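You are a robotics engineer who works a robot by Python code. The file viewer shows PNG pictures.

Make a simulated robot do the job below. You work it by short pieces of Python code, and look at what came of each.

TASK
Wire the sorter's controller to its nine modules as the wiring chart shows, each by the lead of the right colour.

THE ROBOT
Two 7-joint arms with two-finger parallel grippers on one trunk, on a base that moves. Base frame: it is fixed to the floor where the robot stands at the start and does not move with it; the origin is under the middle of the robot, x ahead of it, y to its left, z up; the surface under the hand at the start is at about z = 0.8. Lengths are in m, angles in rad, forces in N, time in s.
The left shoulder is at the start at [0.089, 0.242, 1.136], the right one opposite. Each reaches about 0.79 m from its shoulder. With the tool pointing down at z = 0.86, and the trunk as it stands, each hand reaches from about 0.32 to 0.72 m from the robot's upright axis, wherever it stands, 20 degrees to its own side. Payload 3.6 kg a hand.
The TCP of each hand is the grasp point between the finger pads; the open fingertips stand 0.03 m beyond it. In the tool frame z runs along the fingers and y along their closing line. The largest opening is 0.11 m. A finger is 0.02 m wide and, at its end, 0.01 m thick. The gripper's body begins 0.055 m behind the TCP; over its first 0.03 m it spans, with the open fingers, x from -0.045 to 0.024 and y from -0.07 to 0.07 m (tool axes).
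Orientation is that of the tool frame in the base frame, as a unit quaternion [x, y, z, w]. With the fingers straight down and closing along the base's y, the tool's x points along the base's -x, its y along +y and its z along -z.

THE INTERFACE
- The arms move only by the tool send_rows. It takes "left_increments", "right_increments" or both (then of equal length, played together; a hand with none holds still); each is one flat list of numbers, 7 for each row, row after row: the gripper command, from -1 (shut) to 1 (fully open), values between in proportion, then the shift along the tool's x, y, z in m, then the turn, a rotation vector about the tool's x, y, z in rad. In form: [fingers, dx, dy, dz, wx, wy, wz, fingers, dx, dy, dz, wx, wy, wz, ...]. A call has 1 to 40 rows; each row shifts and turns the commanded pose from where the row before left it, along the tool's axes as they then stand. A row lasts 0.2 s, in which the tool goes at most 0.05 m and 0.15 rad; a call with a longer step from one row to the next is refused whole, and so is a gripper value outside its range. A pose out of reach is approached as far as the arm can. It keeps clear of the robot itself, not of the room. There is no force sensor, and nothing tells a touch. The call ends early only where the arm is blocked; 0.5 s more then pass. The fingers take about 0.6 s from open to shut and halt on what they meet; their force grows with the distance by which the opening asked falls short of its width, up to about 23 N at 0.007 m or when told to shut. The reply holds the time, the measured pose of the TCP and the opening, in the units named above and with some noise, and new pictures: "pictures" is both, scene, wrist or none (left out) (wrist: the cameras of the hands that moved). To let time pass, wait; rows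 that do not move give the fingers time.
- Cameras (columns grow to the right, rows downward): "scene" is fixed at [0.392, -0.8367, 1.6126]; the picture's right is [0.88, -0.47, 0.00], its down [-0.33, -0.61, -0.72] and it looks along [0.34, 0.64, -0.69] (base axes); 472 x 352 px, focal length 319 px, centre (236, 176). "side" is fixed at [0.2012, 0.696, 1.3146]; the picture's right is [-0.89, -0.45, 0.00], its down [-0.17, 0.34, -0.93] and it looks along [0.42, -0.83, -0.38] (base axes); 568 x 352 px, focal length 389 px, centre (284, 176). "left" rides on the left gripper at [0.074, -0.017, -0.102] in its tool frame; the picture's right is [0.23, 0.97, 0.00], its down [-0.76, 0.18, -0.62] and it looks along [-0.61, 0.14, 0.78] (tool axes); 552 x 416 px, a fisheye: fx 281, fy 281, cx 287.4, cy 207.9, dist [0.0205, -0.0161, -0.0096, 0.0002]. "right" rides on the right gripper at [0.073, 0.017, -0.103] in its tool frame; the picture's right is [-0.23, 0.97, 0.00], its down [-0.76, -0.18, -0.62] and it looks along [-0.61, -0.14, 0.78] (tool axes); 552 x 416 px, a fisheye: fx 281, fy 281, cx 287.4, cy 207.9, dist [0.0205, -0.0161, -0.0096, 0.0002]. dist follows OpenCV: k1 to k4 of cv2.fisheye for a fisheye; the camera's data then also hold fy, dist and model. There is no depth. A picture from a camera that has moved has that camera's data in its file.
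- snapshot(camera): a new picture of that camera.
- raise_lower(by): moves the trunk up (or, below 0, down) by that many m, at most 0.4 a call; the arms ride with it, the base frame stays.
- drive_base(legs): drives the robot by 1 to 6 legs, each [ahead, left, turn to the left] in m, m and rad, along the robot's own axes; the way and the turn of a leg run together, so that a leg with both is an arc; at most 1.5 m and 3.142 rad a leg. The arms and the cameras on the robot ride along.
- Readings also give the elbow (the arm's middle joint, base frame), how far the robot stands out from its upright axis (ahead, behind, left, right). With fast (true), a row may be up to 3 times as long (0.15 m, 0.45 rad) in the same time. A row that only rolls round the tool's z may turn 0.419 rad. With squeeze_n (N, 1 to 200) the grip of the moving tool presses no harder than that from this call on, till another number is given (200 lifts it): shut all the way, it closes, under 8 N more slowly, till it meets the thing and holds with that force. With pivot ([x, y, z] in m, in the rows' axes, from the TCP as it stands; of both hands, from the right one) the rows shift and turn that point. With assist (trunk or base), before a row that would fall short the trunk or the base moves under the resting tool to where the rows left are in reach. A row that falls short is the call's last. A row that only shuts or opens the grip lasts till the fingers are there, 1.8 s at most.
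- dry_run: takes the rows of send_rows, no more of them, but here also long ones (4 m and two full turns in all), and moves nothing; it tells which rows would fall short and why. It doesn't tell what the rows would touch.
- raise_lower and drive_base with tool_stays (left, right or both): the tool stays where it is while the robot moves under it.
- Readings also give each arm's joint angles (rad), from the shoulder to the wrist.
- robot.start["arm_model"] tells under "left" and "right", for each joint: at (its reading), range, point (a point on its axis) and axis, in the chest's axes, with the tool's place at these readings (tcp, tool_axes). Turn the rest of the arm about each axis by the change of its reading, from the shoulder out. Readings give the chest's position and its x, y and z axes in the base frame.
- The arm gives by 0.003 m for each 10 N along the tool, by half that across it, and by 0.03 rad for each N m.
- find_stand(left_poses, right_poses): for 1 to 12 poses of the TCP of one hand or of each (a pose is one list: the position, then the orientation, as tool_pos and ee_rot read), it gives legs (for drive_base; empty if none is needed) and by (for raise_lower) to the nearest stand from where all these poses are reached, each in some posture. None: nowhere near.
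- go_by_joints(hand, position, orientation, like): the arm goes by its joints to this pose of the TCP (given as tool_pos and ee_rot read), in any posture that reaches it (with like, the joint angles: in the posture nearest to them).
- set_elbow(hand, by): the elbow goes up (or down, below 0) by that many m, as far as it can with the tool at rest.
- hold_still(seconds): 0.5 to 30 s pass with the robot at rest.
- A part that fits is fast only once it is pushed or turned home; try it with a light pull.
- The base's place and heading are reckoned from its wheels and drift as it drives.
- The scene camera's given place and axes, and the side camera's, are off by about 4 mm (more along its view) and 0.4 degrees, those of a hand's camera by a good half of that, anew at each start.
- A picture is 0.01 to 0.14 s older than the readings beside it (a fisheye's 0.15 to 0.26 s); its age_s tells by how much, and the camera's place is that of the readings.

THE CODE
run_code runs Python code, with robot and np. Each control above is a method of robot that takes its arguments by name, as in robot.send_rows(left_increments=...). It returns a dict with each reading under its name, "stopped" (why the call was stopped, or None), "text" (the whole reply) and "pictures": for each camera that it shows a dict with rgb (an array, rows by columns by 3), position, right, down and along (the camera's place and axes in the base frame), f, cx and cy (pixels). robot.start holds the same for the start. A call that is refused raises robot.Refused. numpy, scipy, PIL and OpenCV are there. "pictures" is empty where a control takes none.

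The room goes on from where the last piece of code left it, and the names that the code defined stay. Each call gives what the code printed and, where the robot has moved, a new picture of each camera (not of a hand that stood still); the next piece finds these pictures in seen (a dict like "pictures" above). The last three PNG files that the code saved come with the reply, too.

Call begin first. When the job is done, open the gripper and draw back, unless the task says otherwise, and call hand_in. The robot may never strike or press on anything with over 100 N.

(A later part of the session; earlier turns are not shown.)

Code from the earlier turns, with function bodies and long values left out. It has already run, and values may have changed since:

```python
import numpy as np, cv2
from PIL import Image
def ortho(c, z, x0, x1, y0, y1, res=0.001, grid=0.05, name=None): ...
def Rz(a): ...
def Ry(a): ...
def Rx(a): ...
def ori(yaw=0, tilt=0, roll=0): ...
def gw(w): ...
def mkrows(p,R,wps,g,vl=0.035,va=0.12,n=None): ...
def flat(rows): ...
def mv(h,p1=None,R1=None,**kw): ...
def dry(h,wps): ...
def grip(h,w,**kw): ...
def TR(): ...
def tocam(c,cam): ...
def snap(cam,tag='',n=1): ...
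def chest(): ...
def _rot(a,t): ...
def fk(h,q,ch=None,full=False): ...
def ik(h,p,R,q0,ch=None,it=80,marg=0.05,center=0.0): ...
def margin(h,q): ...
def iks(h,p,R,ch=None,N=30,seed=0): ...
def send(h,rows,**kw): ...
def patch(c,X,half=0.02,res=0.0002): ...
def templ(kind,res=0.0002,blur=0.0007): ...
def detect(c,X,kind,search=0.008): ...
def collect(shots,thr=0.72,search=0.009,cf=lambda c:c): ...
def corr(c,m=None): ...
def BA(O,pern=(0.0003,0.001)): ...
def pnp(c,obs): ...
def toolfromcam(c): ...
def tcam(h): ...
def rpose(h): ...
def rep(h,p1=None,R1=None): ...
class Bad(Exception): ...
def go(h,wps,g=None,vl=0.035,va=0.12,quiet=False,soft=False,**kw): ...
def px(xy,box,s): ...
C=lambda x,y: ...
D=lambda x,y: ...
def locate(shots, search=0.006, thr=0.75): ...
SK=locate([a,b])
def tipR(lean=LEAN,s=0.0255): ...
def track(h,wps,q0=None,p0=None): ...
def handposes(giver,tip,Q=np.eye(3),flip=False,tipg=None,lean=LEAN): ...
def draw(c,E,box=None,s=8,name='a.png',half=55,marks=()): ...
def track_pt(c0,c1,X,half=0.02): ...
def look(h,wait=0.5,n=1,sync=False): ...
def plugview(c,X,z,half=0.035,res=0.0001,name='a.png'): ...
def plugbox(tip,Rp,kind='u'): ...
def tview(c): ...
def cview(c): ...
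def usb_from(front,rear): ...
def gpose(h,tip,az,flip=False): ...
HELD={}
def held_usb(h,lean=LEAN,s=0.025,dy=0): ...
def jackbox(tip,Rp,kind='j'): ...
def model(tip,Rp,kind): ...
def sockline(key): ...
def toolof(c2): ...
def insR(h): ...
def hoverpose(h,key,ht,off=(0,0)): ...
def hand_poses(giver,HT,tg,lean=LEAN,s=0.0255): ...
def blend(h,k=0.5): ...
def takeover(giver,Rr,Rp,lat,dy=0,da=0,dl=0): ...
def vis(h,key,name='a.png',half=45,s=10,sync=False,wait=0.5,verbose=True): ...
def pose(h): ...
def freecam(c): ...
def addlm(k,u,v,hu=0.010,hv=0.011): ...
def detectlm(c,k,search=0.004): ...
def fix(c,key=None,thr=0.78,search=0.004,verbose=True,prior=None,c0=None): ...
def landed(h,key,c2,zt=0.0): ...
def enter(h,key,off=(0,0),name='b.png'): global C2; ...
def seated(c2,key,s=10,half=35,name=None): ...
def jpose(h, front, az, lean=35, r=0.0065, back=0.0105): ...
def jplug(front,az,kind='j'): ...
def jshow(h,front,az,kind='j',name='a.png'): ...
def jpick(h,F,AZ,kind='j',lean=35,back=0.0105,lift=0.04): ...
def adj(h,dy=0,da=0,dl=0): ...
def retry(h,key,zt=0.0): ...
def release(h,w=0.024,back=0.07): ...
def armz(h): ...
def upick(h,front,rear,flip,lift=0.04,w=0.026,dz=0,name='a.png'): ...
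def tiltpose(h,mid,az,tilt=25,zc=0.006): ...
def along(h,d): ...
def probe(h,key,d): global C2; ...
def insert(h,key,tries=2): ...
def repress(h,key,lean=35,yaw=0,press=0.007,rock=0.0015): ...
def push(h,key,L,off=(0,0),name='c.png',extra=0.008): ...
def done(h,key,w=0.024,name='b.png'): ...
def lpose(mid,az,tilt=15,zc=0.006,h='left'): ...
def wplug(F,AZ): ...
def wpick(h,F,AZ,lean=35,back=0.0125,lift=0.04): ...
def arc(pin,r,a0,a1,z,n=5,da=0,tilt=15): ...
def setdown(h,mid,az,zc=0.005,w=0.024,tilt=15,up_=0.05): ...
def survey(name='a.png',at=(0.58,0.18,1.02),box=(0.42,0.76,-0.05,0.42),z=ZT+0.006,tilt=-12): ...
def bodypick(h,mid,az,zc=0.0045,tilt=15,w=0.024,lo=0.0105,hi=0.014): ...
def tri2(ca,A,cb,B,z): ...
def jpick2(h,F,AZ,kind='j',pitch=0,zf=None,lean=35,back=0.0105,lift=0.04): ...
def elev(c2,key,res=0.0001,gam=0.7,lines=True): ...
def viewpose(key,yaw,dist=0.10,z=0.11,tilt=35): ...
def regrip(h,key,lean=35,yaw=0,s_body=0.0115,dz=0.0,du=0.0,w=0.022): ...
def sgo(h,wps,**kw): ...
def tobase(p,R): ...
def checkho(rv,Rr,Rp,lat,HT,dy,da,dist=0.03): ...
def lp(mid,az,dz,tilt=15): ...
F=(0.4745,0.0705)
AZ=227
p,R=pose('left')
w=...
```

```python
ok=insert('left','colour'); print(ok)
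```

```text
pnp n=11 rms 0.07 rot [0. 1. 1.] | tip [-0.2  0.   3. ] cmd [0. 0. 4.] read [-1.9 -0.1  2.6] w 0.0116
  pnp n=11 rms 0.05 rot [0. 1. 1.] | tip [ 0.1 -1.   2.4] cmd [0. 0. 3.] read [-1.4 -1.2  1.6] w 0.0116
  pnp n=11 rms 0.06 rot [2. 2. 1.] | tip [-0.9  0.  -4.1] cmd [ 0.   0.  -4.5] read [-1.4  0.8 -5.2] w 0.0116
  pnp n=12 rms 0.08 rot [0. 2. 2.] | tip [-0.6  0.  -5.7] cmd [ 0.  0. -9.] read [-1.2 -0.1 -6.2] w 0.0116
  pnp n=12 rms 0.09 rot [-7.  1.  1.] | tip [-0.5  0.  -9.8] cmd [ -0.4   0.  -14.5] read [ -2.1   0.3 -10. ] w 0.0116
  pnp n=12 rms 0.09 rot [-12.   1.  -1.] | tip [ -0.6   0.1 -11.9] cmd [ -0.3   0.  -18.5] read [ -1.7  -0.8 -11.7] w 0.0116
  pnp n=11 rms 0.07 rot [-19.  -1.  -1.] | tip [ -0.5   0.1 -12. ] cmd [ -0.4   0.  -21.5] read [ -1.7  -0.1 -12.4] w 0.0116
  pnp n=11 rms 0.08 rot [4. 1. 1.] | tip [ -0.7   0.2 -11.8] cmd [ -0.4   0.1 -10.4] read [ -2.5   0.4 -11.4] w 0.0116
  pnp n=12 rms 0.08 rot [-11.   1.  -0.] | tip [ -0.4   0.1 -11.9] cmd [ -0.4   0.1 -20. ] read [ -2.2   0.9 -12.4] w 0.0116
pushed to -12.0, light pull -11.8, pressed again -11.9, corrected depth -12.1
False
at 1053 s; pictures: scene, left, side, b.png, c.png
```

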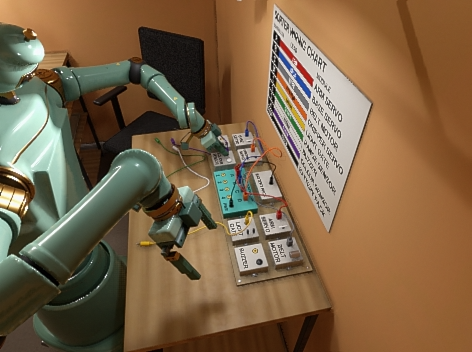

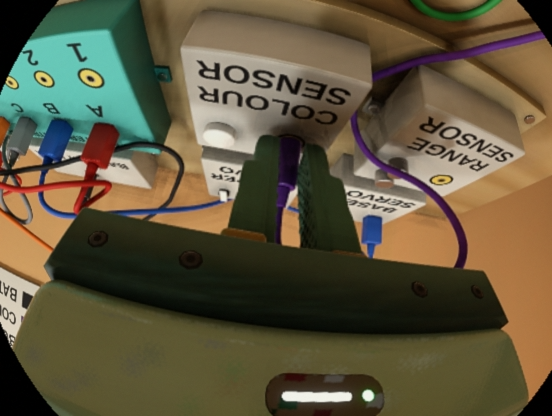

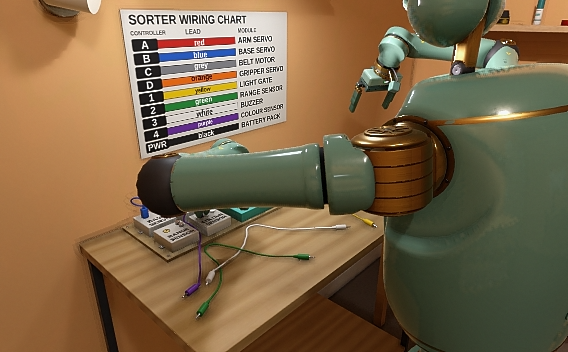

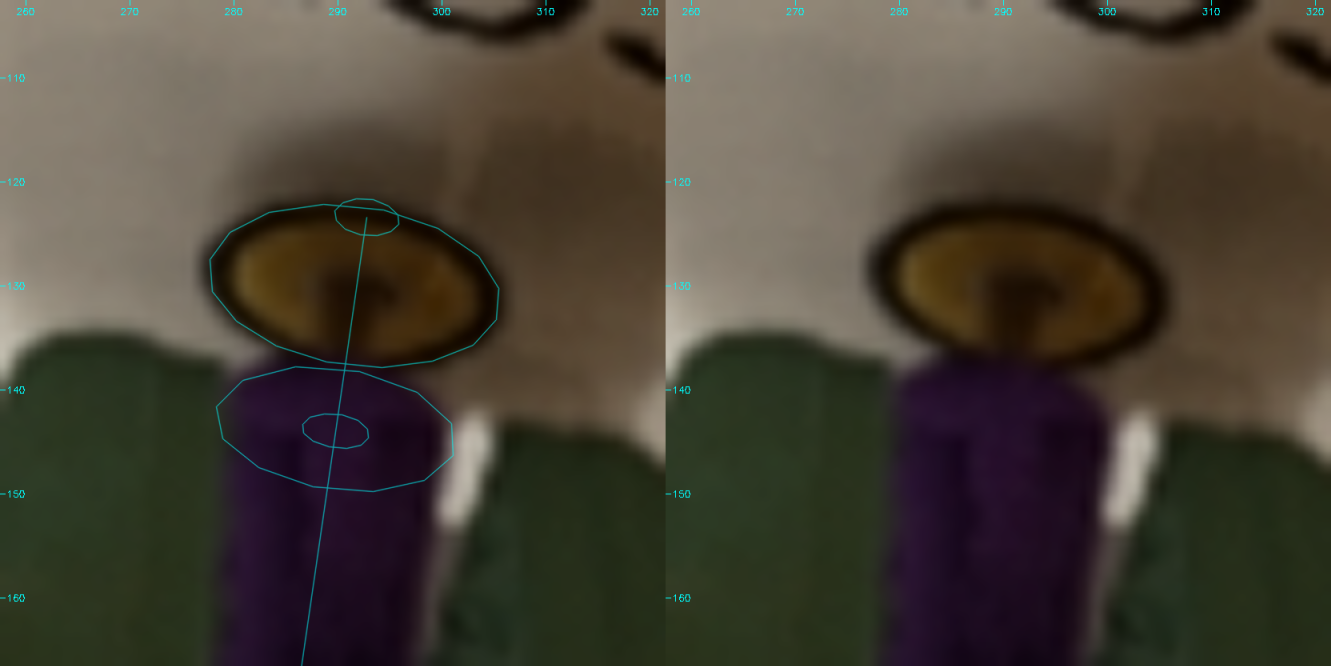

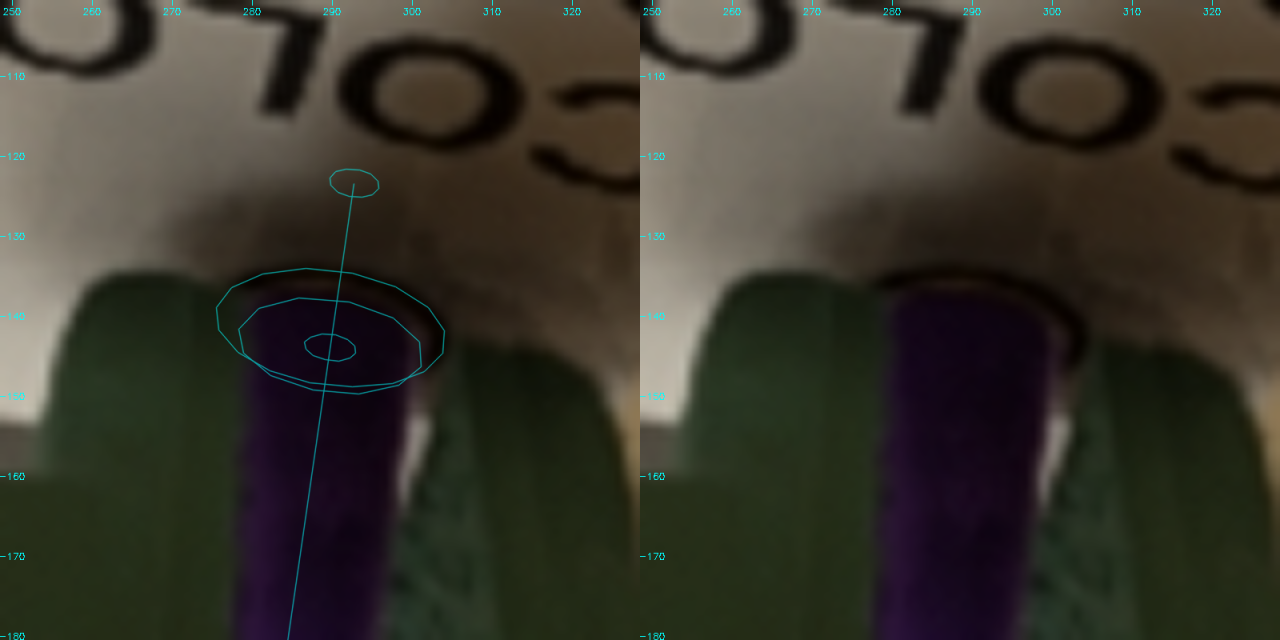

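```python
grip('left',0.024); d,c2=vis('left','colour',None,sync=True)
E=[elev(c2,'colour'),elev(c2,'colour',lines=False)]
c2=done('left','colour'); E+=[elev(c2,'colour'),elev(c2,'colour',lines=False)]
Image.fromarray(cv2.resize(np.hstack(E),None,fx=1.4,fy=1.4)).save('b.png')
```

```text
pnp n=12 rms 0.08 rot [1. 1. 1.] | tip [ -0.6   0.3 -12.8] cmd [ -0.4   0.1 -12.5] read [ -2.2  -0.2 -12.3] w 0.0238
  pnp n=15 rms 0.05 rot [1. 0. 1.] |
at 1058 s; pictures: scene, left, side, b.png
```

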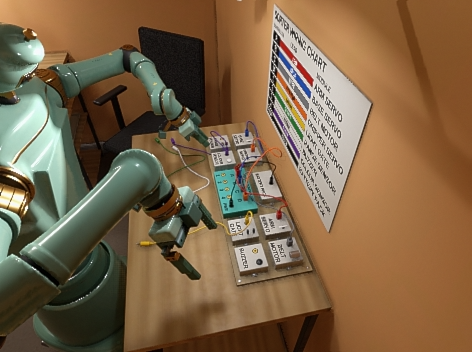

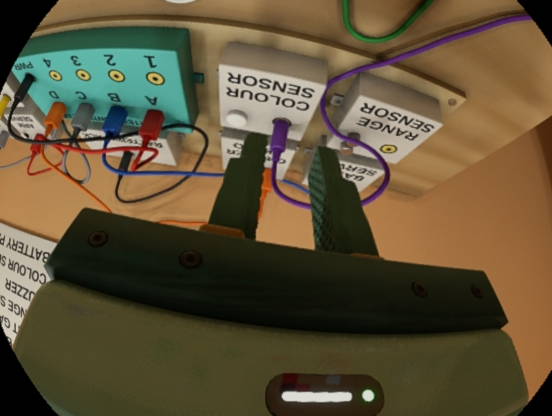

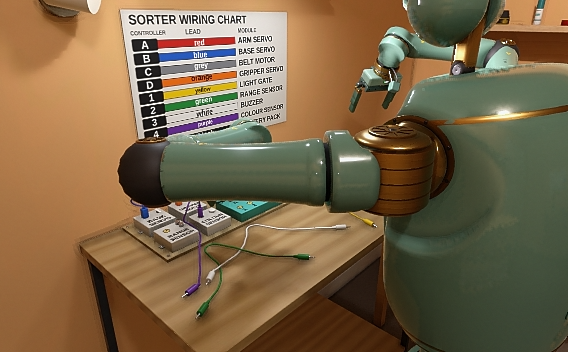

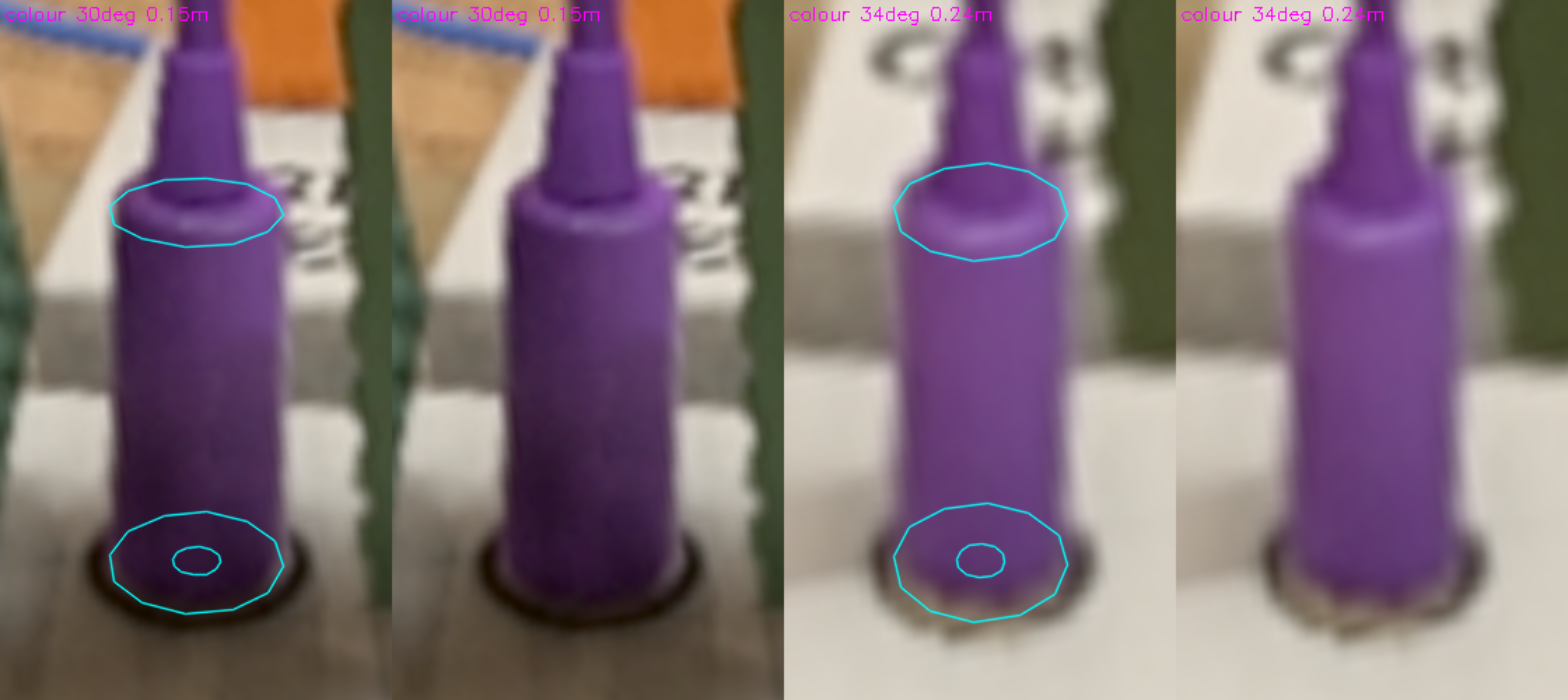

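```python
def straighten(h,key,dlean=2.5,w=0.024,press=0.008):
    grip(h,0); d0,c2=vis(h,key,None,sync=True); E0=elev(c2,key)
    HELD[h]['lean']+=dlean
    go(h,[hoverpose(h,key,d0[2]-0.001,(d0[0]-0.0005,0))],vl=0.002,va=0.02,quiet=True)
    go(h,[hoverpose(h,key,d0[2]-press,(d0[0]-0.0005,0))],vl=0.0015,quiet=True); d,c2=vis(h,key,None); E2=elev(c2,key)
    go(h,[hoverpose(h,key,d[2]-0.0005,(d[0],d[1]))],vl=0.002,quiet=True)
    grip(h,w); d,c2=vis(h,key,None,sync=True); return [E0,E2,elev(c2,key),elev(c2,key,lines=False)]
c2=regrip('left','colour',lean=35,dz=0.0008,du=0.0003,w=0.024)
E=straighten('left','colour')
c2=done('left','colour'); E+=[elev(c2,'colour'),elev(c2,'colour',lines=False)]
Image.fromarray(np.hstack(E)).save('b.png')
```

```text
pnp n=15 rms 0.05 rot [2. 1. 2.] | tip [-29.9  -0.2  -7.8] cmd [-29.7   0.3  -7.7] read [-30.7  -0.7  -7.6] w 0.0238
  pnp n=11 rms 0.05 rot [1. 1. 1.] | tip [  1.2   0.2 -12.1] cmd [  0.3   0.  -12.7] read [ -0.1   0.3 -11.7] w 0.0238
  pnp n=11 rms 0.08 rot [1. 1. 2.] | tip [ -0.   -0.3 -13.3] cmd [  0.3   0.  -12.7] read [ -1.7  -0.  -13.2] w 0.0238
  pnp n=11 rms 0.08 rot [-5. -2. -7.] | tip [ -0.   -0.5 -13. ] cmd [ -0.   -0.3 -13.3] read [ -1.1  -0.4 -13.2] w 0.0115
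  pnp n=12 rms 0.10 rot [-13.  -4.  -7.] | tip [  0.2  -0.2 -13.1] cmd [ -0.5   0.  -21. ] read [ -1.8   0.4 -12.8] w 0.0118
  pnp n=12 rms 0.08 rot [ 3. -0. -2.] | tip [  0.7  -0.3 -13.6] cmd [  0.2  -0.2 -13.6] read [ -1.3  -0.1 -14.4] w 0.0237
  pnp n=10 rms 0.06 rot [ 2. -1. -1.] |
at 1072 s; pictures: scene, side, a.png, b.png
```

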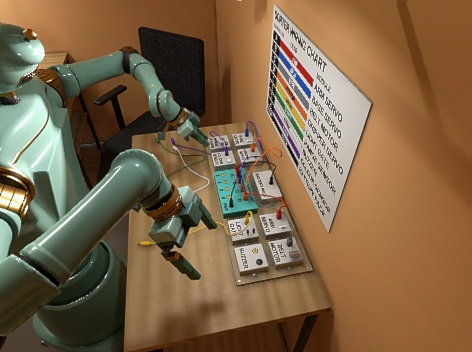

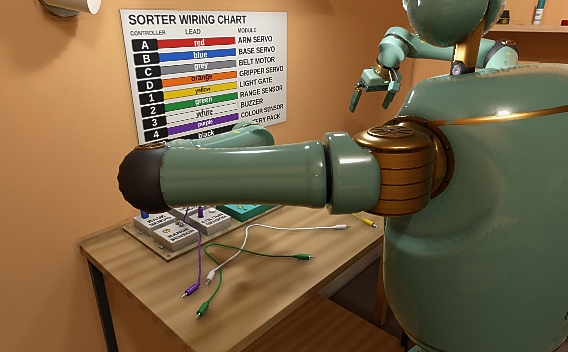

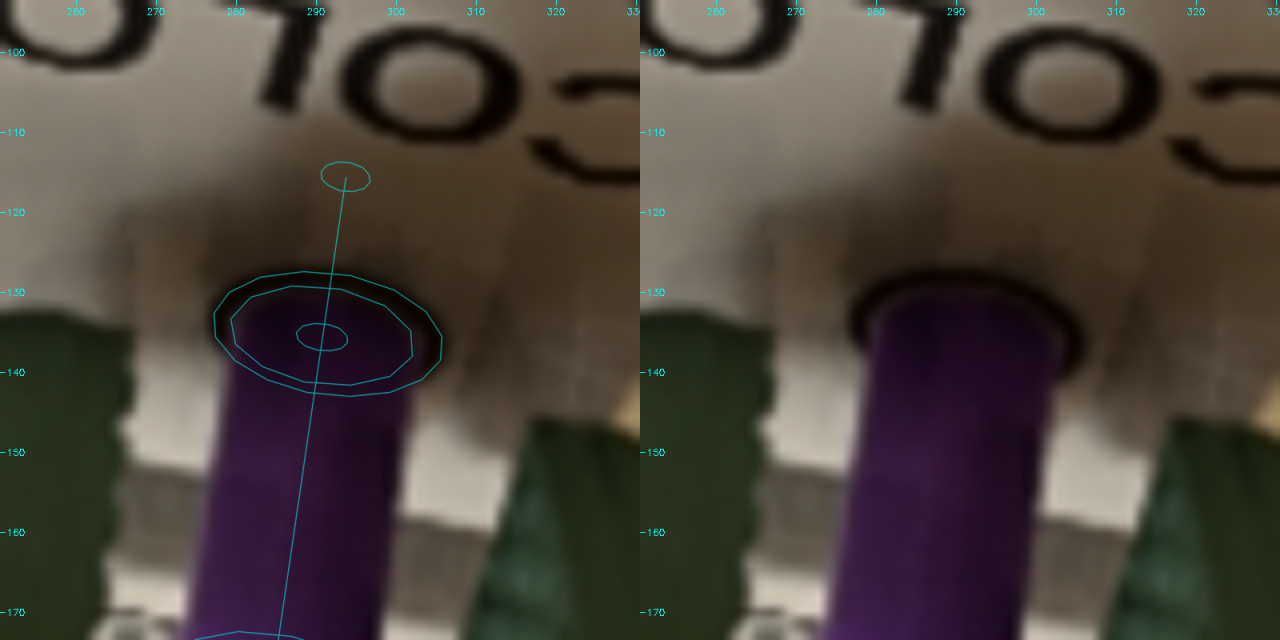

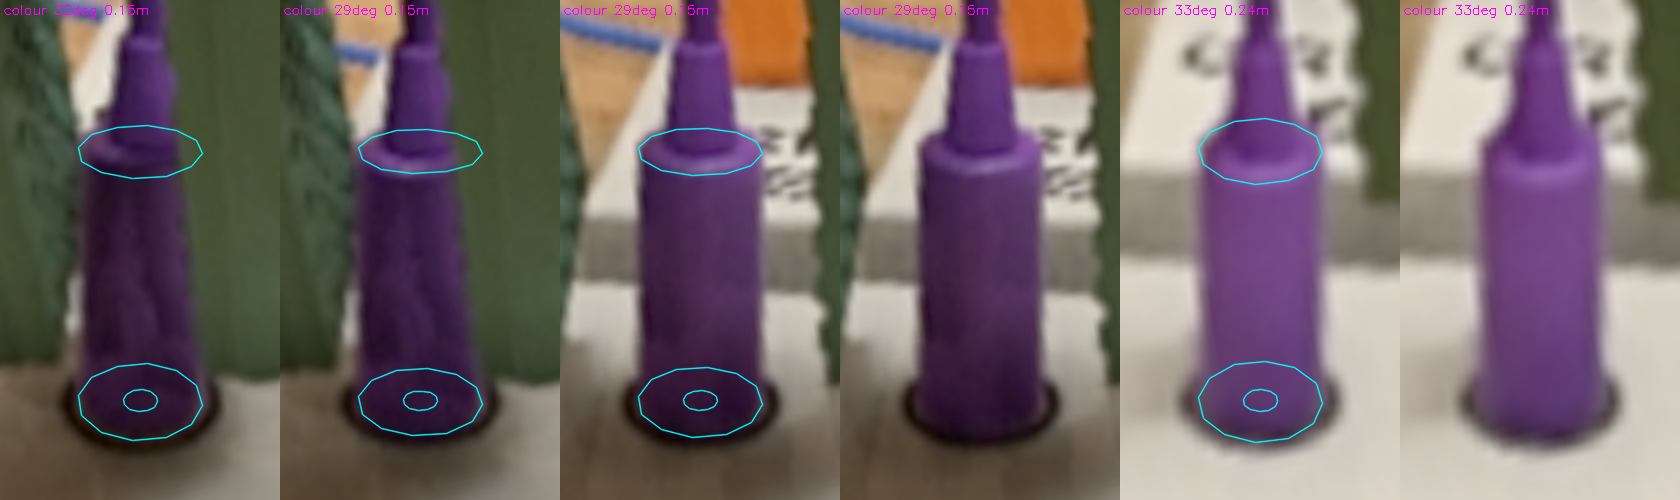

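```python
p,R=pose('left'); sgo('left',[(p+[-0.04,0,0.05],R)],quiet=True)
c=survey(at=(0.57,0.24,1.02),box=(0.42,0.76,-0.06,0.46))
```

```text
at 1078 s; pictures: scene, left, side, a.png
```

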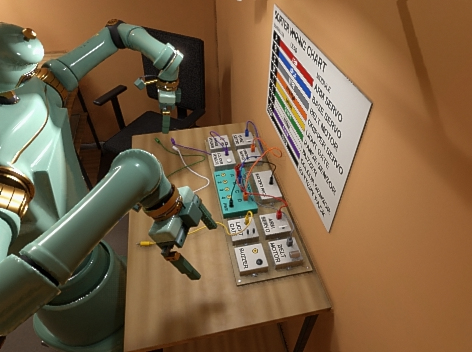

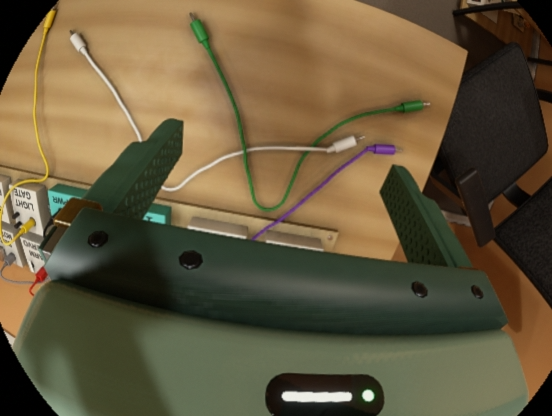

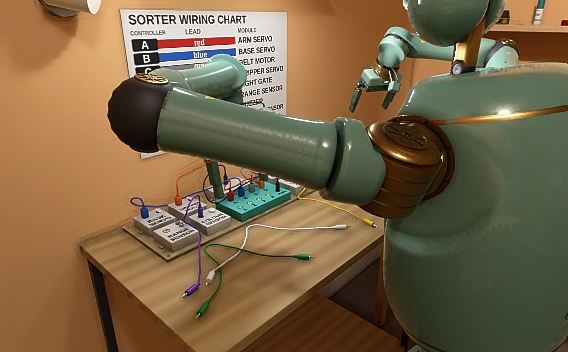

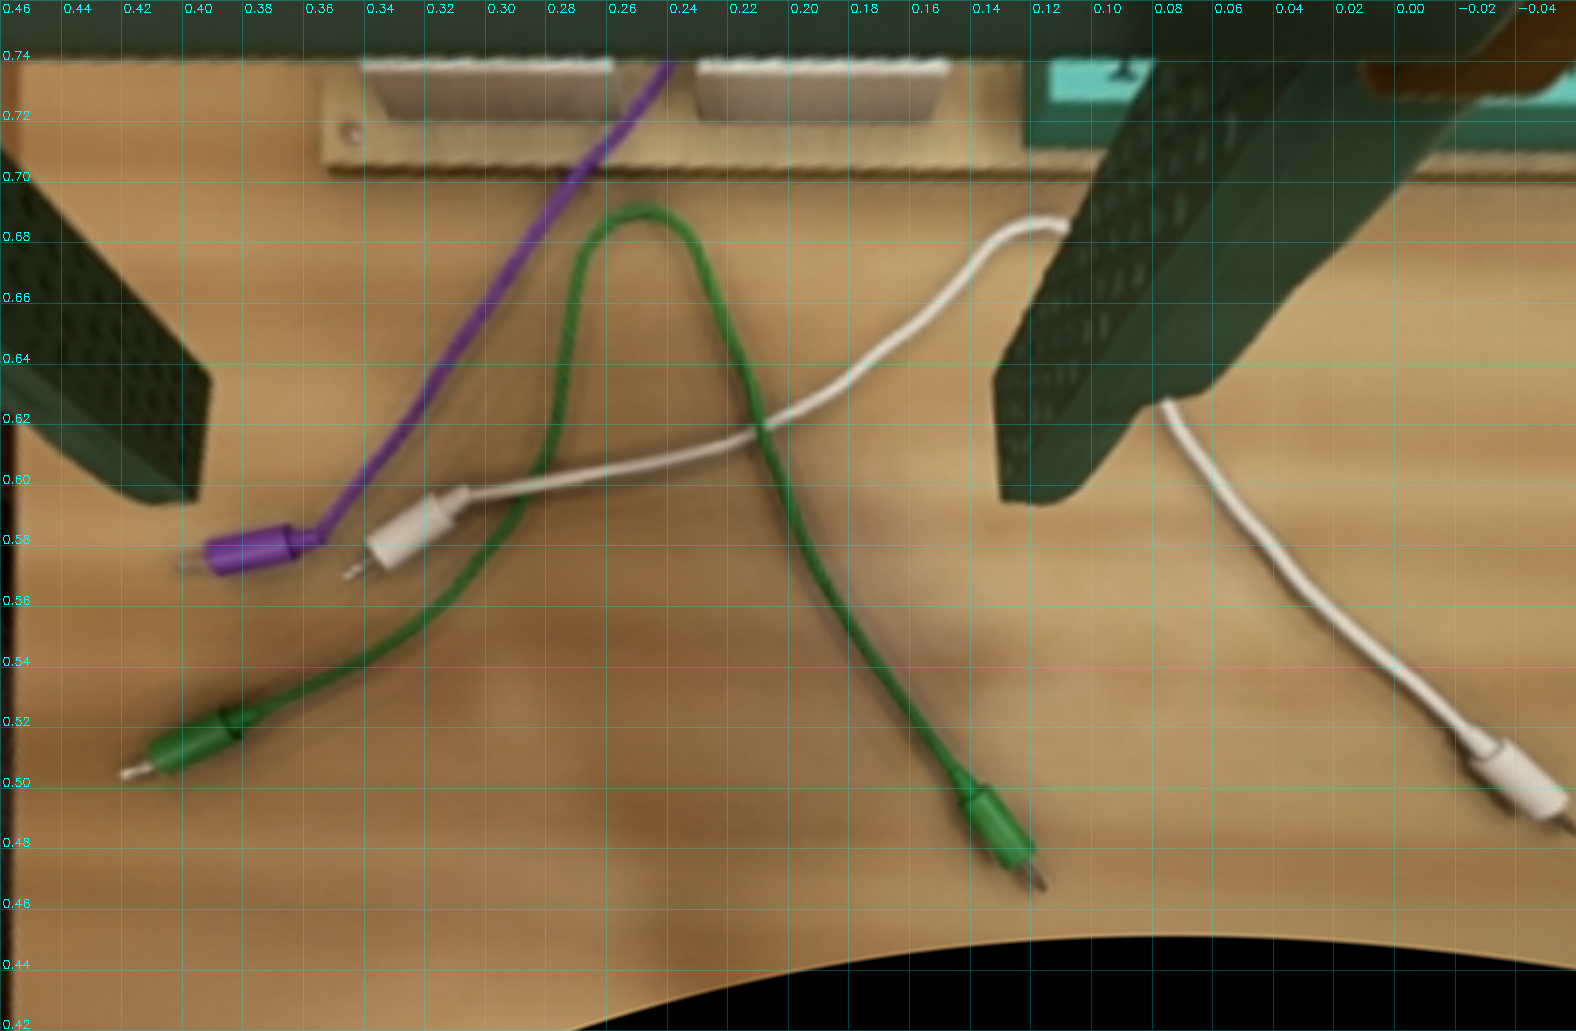

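```python
F=(0.5745,0.392); AZ=101
p,R=jpose('left',F,AZ,r=0.00625)
w=[(np.array([0.57,0.32,0.97]),ori(-45,-25)),(p+[0,0,0.07],ori(-75,-45)),(p+[0,0,0.03],R)]
print(dry('left',w+[(p,R)])[:300])
grip('left',0.034); sgo('left',w); blend('left',0.8); go('left',[w[-1]],quiet=True)
c=jshow('left',F,AZ,'j')
```

```text
every row is in reach
left p=[0.5782 0.3612 0.8561] w=0.0344 q=[ 1.84  0.54 -2.22  1.78  2.35 -2.48  0.85] err mm=[-1.4  1.7 -0.5] deg=[-0.   0.3 -0.1]
  blend left [-1.5  0.1 -0.7] [-3.7  4.3 -3.1]
at 1084 s; pictures: scene, left, side, a.png
```

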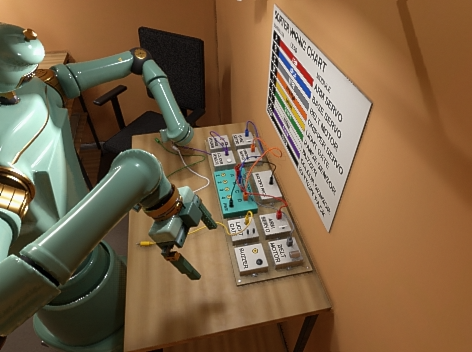

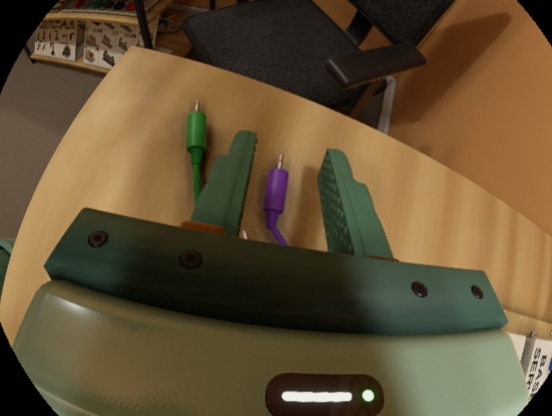

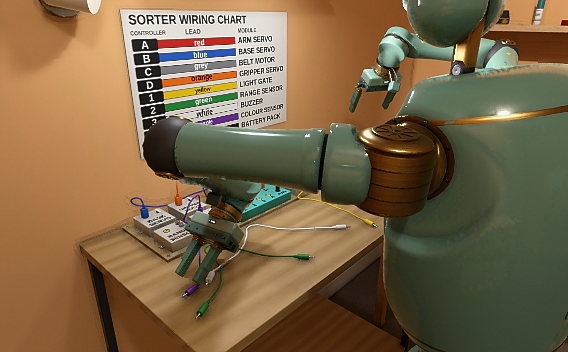

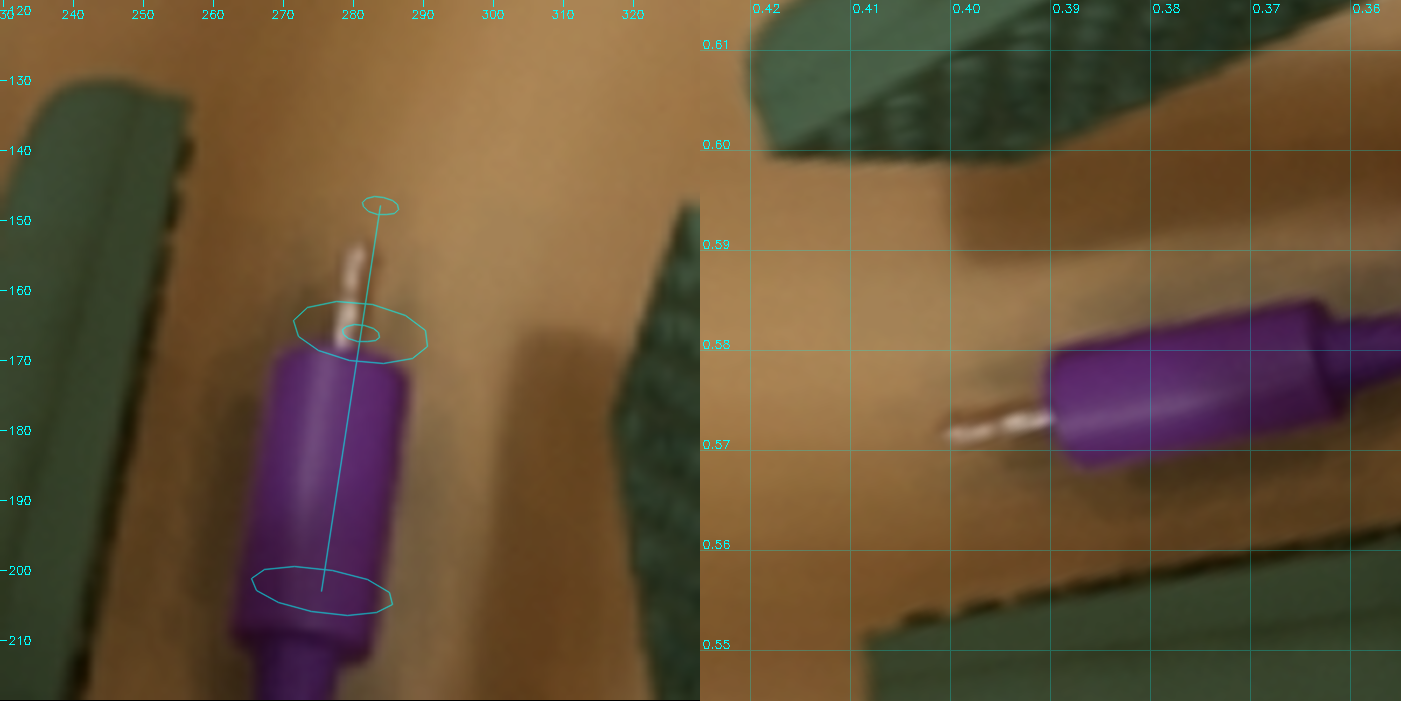

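```python
grip('left',0.024)
c=jpick2('left',(0.574,0.3875),101,'j',back=0.0115)
```

```text
at pick [-0.6  0.5 -1.2] [-0.7  0.6 -0.7]
width 0.0121
[0.0105 0.0012 0.0505] 0.0121
at 1089 s; pictures: scene, left, side, a.png
```

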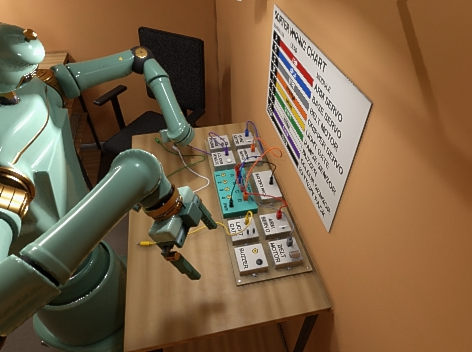

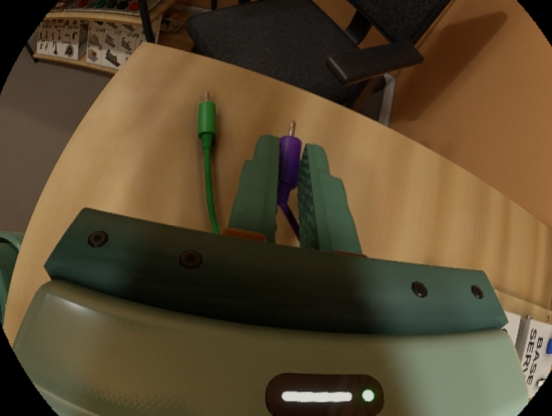

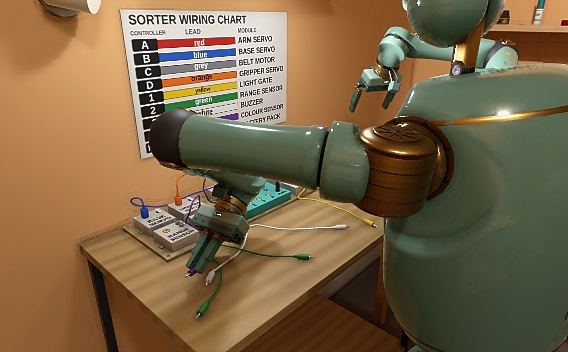

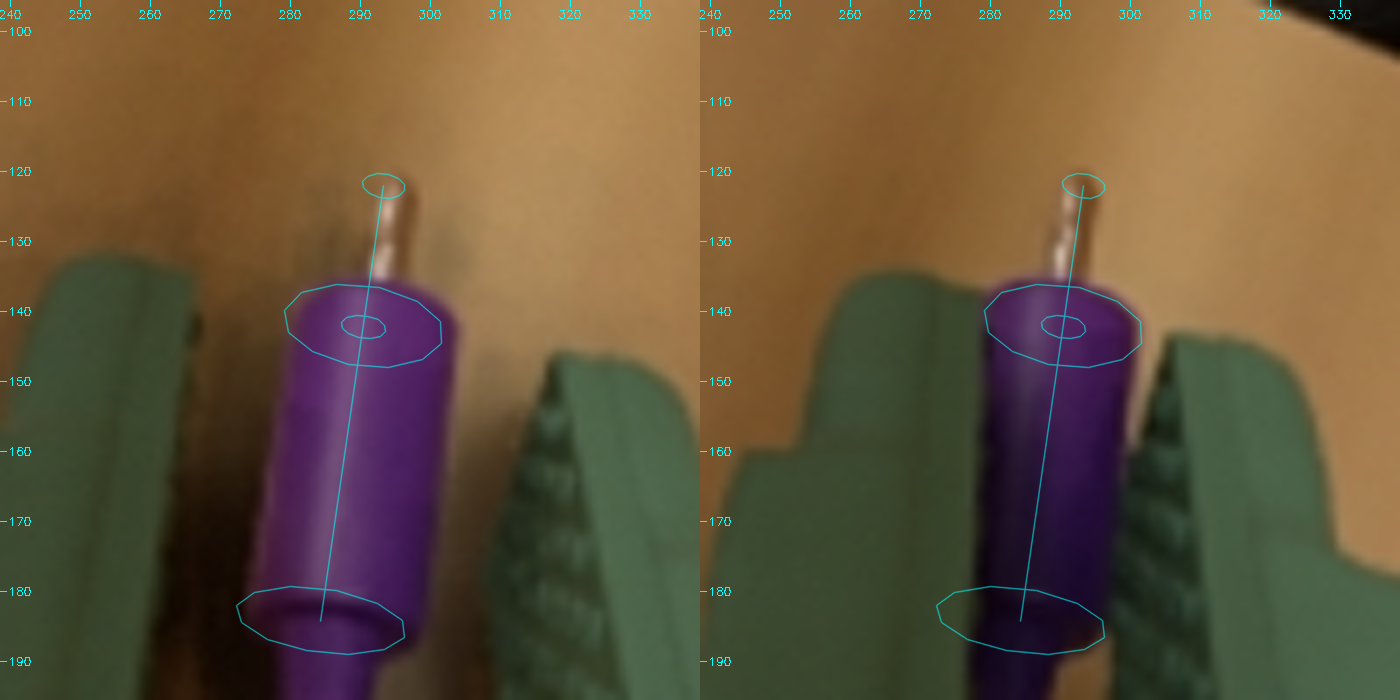

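```python
adj('left',dy=-0.0003); along('left',-0.002); HELD['left']['lean']=37
p,R=pose('left')
w=[(p+[0.01,-0.02,0.08],ori(-60,-35)),(np.array([0.62,0.27,1.03]),ori(-25,5)),(np.array([0.70,0.15,1.10]),ori(0,35)),hoverpose('left','4',0.17,(0.05,0.02)),hoverpose('left','4',0.08,(0.015,0)),hoverpose('left','4',0.025)]
print(dry('left',w+[hoverpose('left','4',-0.022)])[:300])
sgo('left',w,vl=0.025)
d,c2=vis('left','4',half=60,s=8,sync=True)
```

```text
every row is in reach
left p=[ 0.7151 -0.0045  0.9053] w=0.0121 q=[ 1.84  0.04 -1.91  1.5   1.4  -1.46  2.09] err mm=[ 0.1  0.1 -3.8] deg=[ 0.2 -0.1  0.1]
  pnp n=15 rms 0.07 rot [-1.  2.  2.] | tip [ 2.1  1.  21.8] cmd [ 0.  0. 25.] read [ 0.4  1.  21.9] w 0.0121
at 1097 s; pictures: scene, left, side, a.png
```

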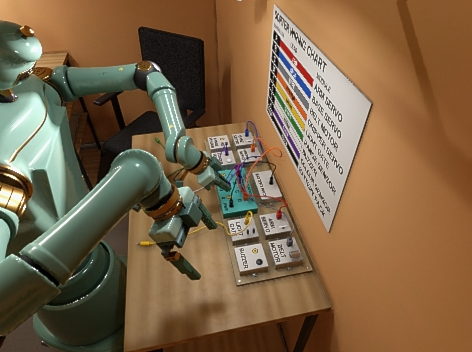

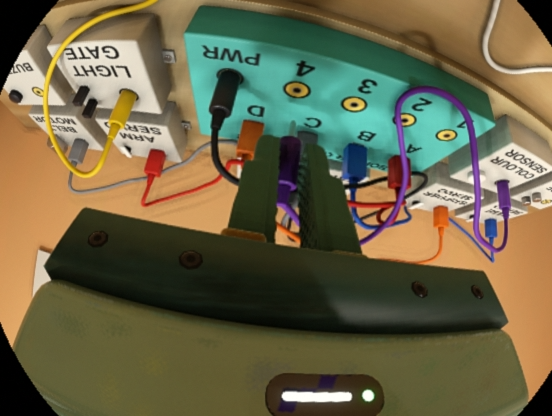

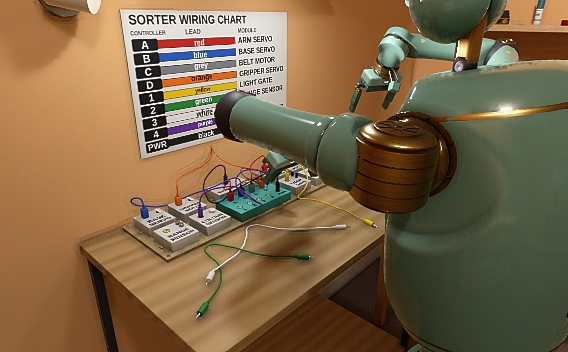

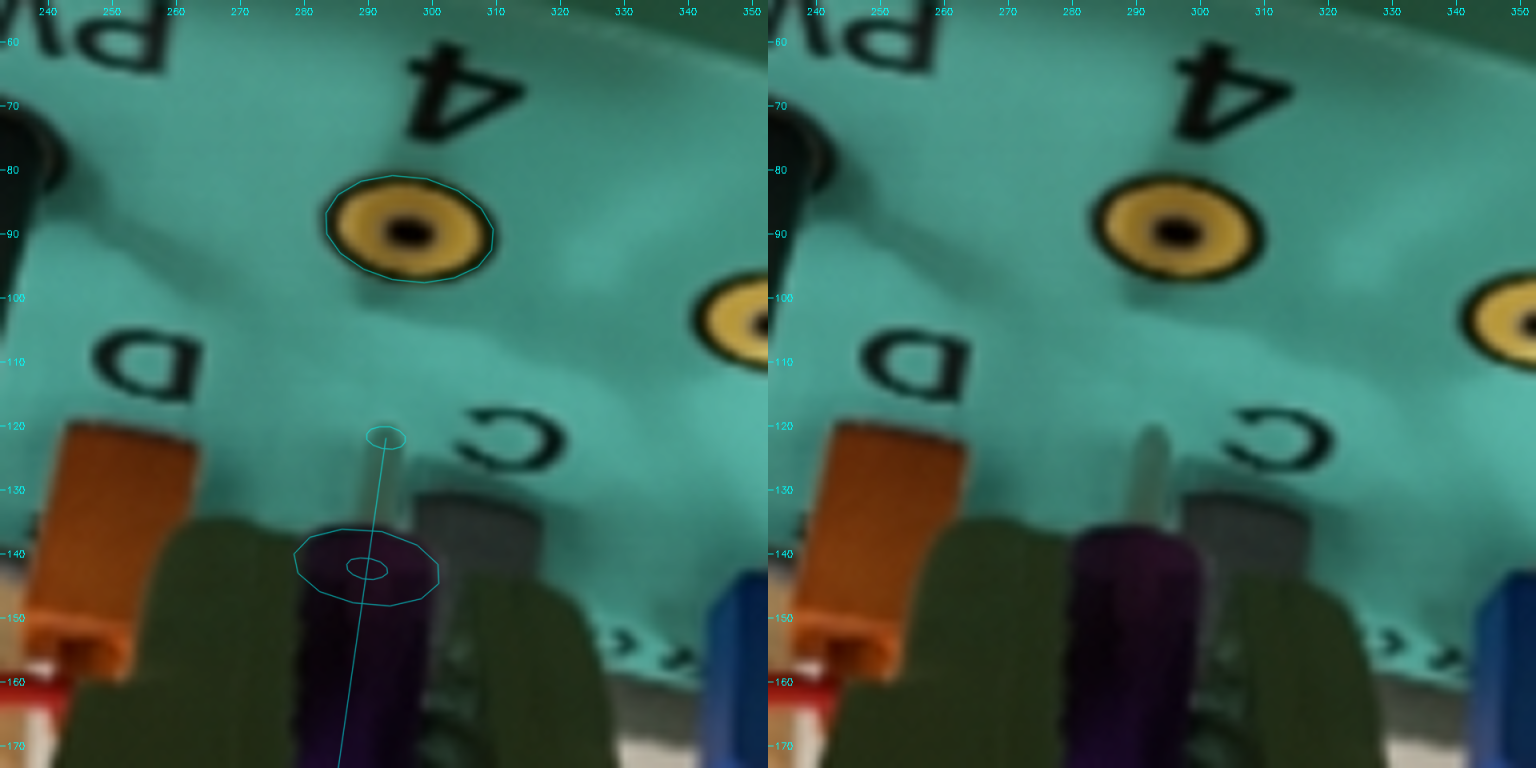

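```python
along('left',0.0005)
ok=insert('left','4'); print(ok)
def opencheck(h,key,w=0.024):
    grip(h,w); d,c2=vis(h,key,None,sync=True)
    Image.fromarray(cv2.resize(np.hstack([elev(c2,key),elev(c2,key,lines=False)]),None,fx=1.4,fy=1.4)).save('b.png')
if abs(pose('left')[0][2]+(pose('left')[1]@HELD['left']['tip'])[2]-SK['4'][2])>0.010: opencheck('left','4')
```

```text
pnp n=13 rms 0.06 rot [-1.  1.  2.] | tip [ 0.3 -0.   6.1] cmd [0. 0. 4.] read [-0.3  0.4  6.4] w 0.0121
  pnp n=11 rms 0.06 rot [-1.  1.  2.] | tip [-0.7 -0.5  3.3] cmd [0. 0. 3.] read [-1.5 -1.   3. ] w 0.0121
  pnp n=8 rms 0.07 rot [-4.  3.  4.] | tip [ 0.5  0.  -3.1] cmd [ 0.   0.  -4.5] read [ 0.1  0.2 -2.9] w 0.0121
  pnp n=8 rms 0.08 rot [-4.  0.  1.] | tip [ 0.6  0.1 -7.1] cmd [ 0.  0. -9.] read [-0.6 -0.5 -7.6] w 0.0121
  pnp n=10 rms 0.10 rot [-12.   2.  -2.] | tip [ 0.6  0.  -9.4] cmd [  0.4   0.1 -14.5] read [  0.   -0.7 -10.2] w 0.0121
  pnp n=11 rms 0.12 rot [-11.   1.  -3.] | tip [  0.8   0.  -13.1] cmd [  0.4   0.  -18.5] read [  0.6  -0.  -13.1] w 0.0121
  pnp n=11 rms 0.12 rot [-17.  -0.  -3.] | tip [  0.8   0.  -13.1] cmd [  0.5   0.  -21.5] read [ -0.9   0.  -13.4] w 0.0121
  pnp n=11 rms 0.07 rot [-1.  2. -2.] | tip [  0.8   0.  -13.2] cmd [  0.6   0.  -11.5] read [ -1.1   0.7 -13.5] w 0.0121
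  pnp n=11 rms 0.11 rot [-14.  -1.  -5.] | tip [  0.8   0.  -13.2] cmd [  0.6   0.  -21.1] read [ -0.2  -0.3 -13.6] w 0.0121
pushed to -13.1, light pull -13.2, pressed again -13.2, corrected depth -12.6
True
  pnp n=9 rms 0.09 rot [-3. -7.  0.] | tip [ -0.5  -0.7 -12.9] cmd [  0.6   0.  -13.6] read [ -1.4   0.6 -12.8] w 0.0239
at 1114 s; pictures: scene, left, side, c.png, b.png
```

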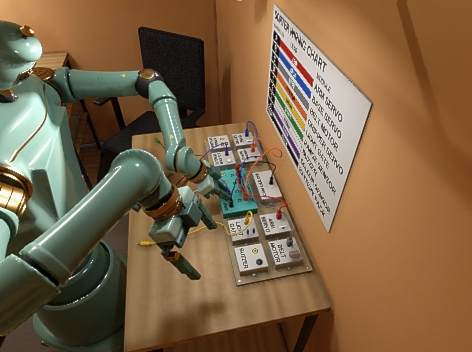

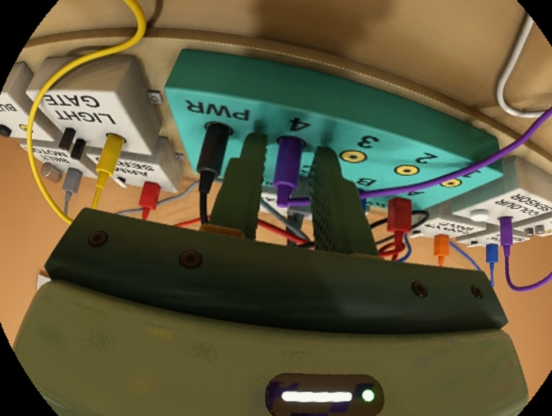

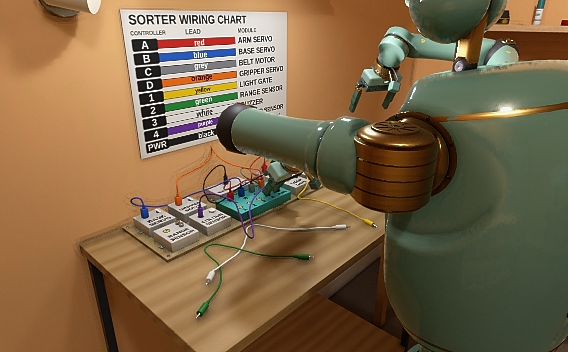

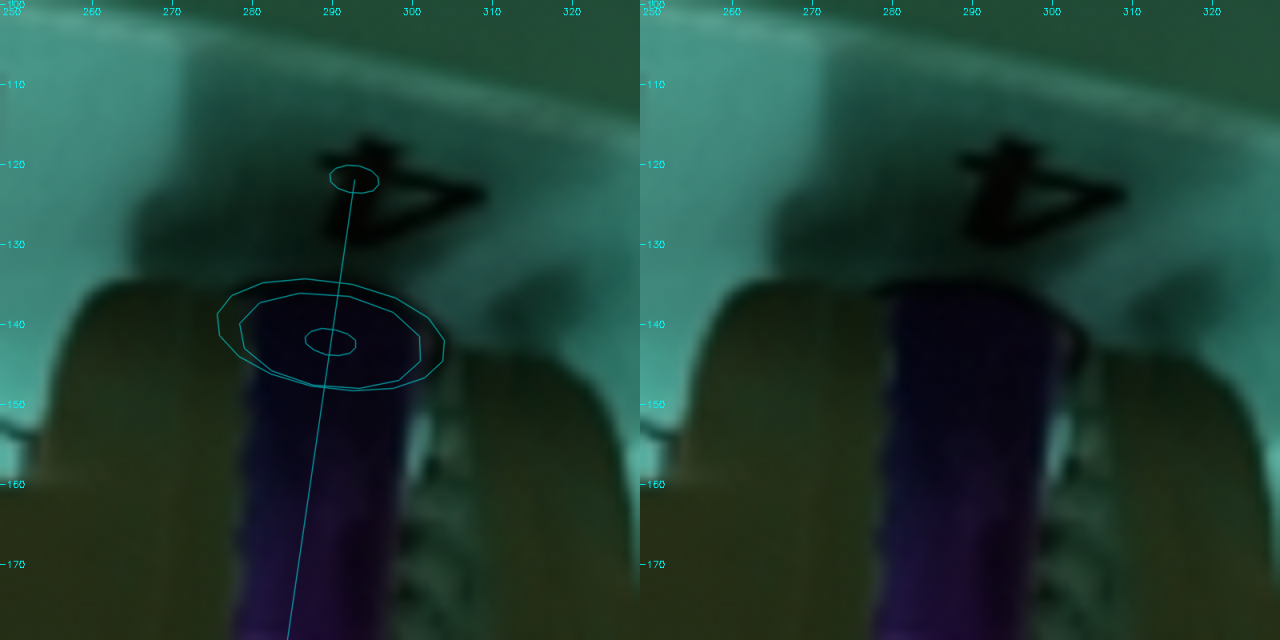

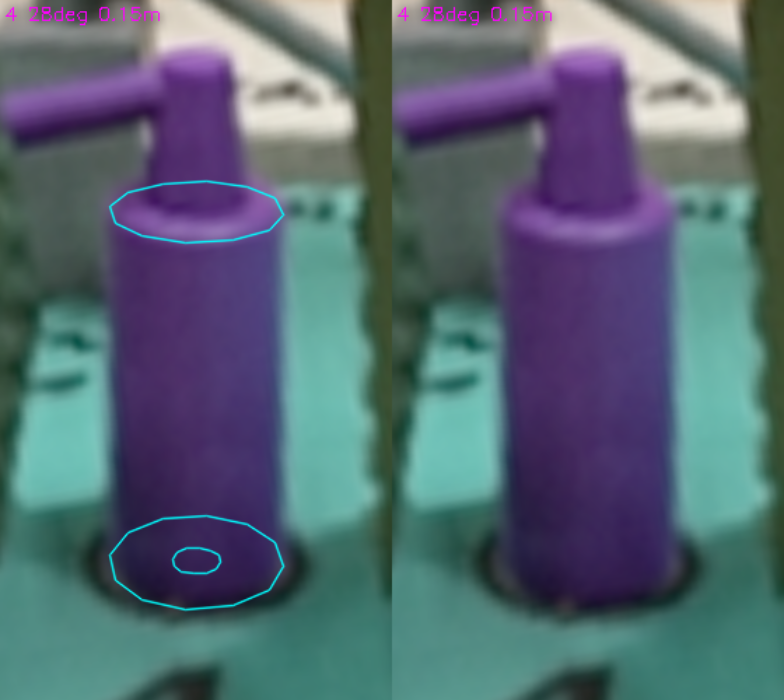

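```python
c2=done('left','4')
grip('left',0.11); sgo('left',[(np.array([0.66,0.09,0.98]),ori(0,30))],quiet=True)
c=look('left',n=3); ca,ob=fix(c)
sgo('left',[(np.array([0.72,0.10,1.04]),ori(0,0))],quiet=True)
c=look('left',n=3); cb,ob=fix(c)
A_=ortho(ca,0.8385,0.62,0.90,-0.08,0.30,0.0004,grid=0.02,name=None); B_=ortho(cb,0.8385,0.62,0.90,-0.08,0.30,0.0004,grid=0.02,name=None)
Image.fromarray(np.hstack([A_,B_])).save('a.png')
```

```text
pnp n=9 rms 0.05 rot [ 1. -2.  0.] |  pnp n=6 rms 0.05 rot [ 1.  2. -3.] |  pnp n=2 rms 0.04 rot [1. 1. 0.] |
at 1121 s; pictures: scene, left, side, b.png, a.png
```

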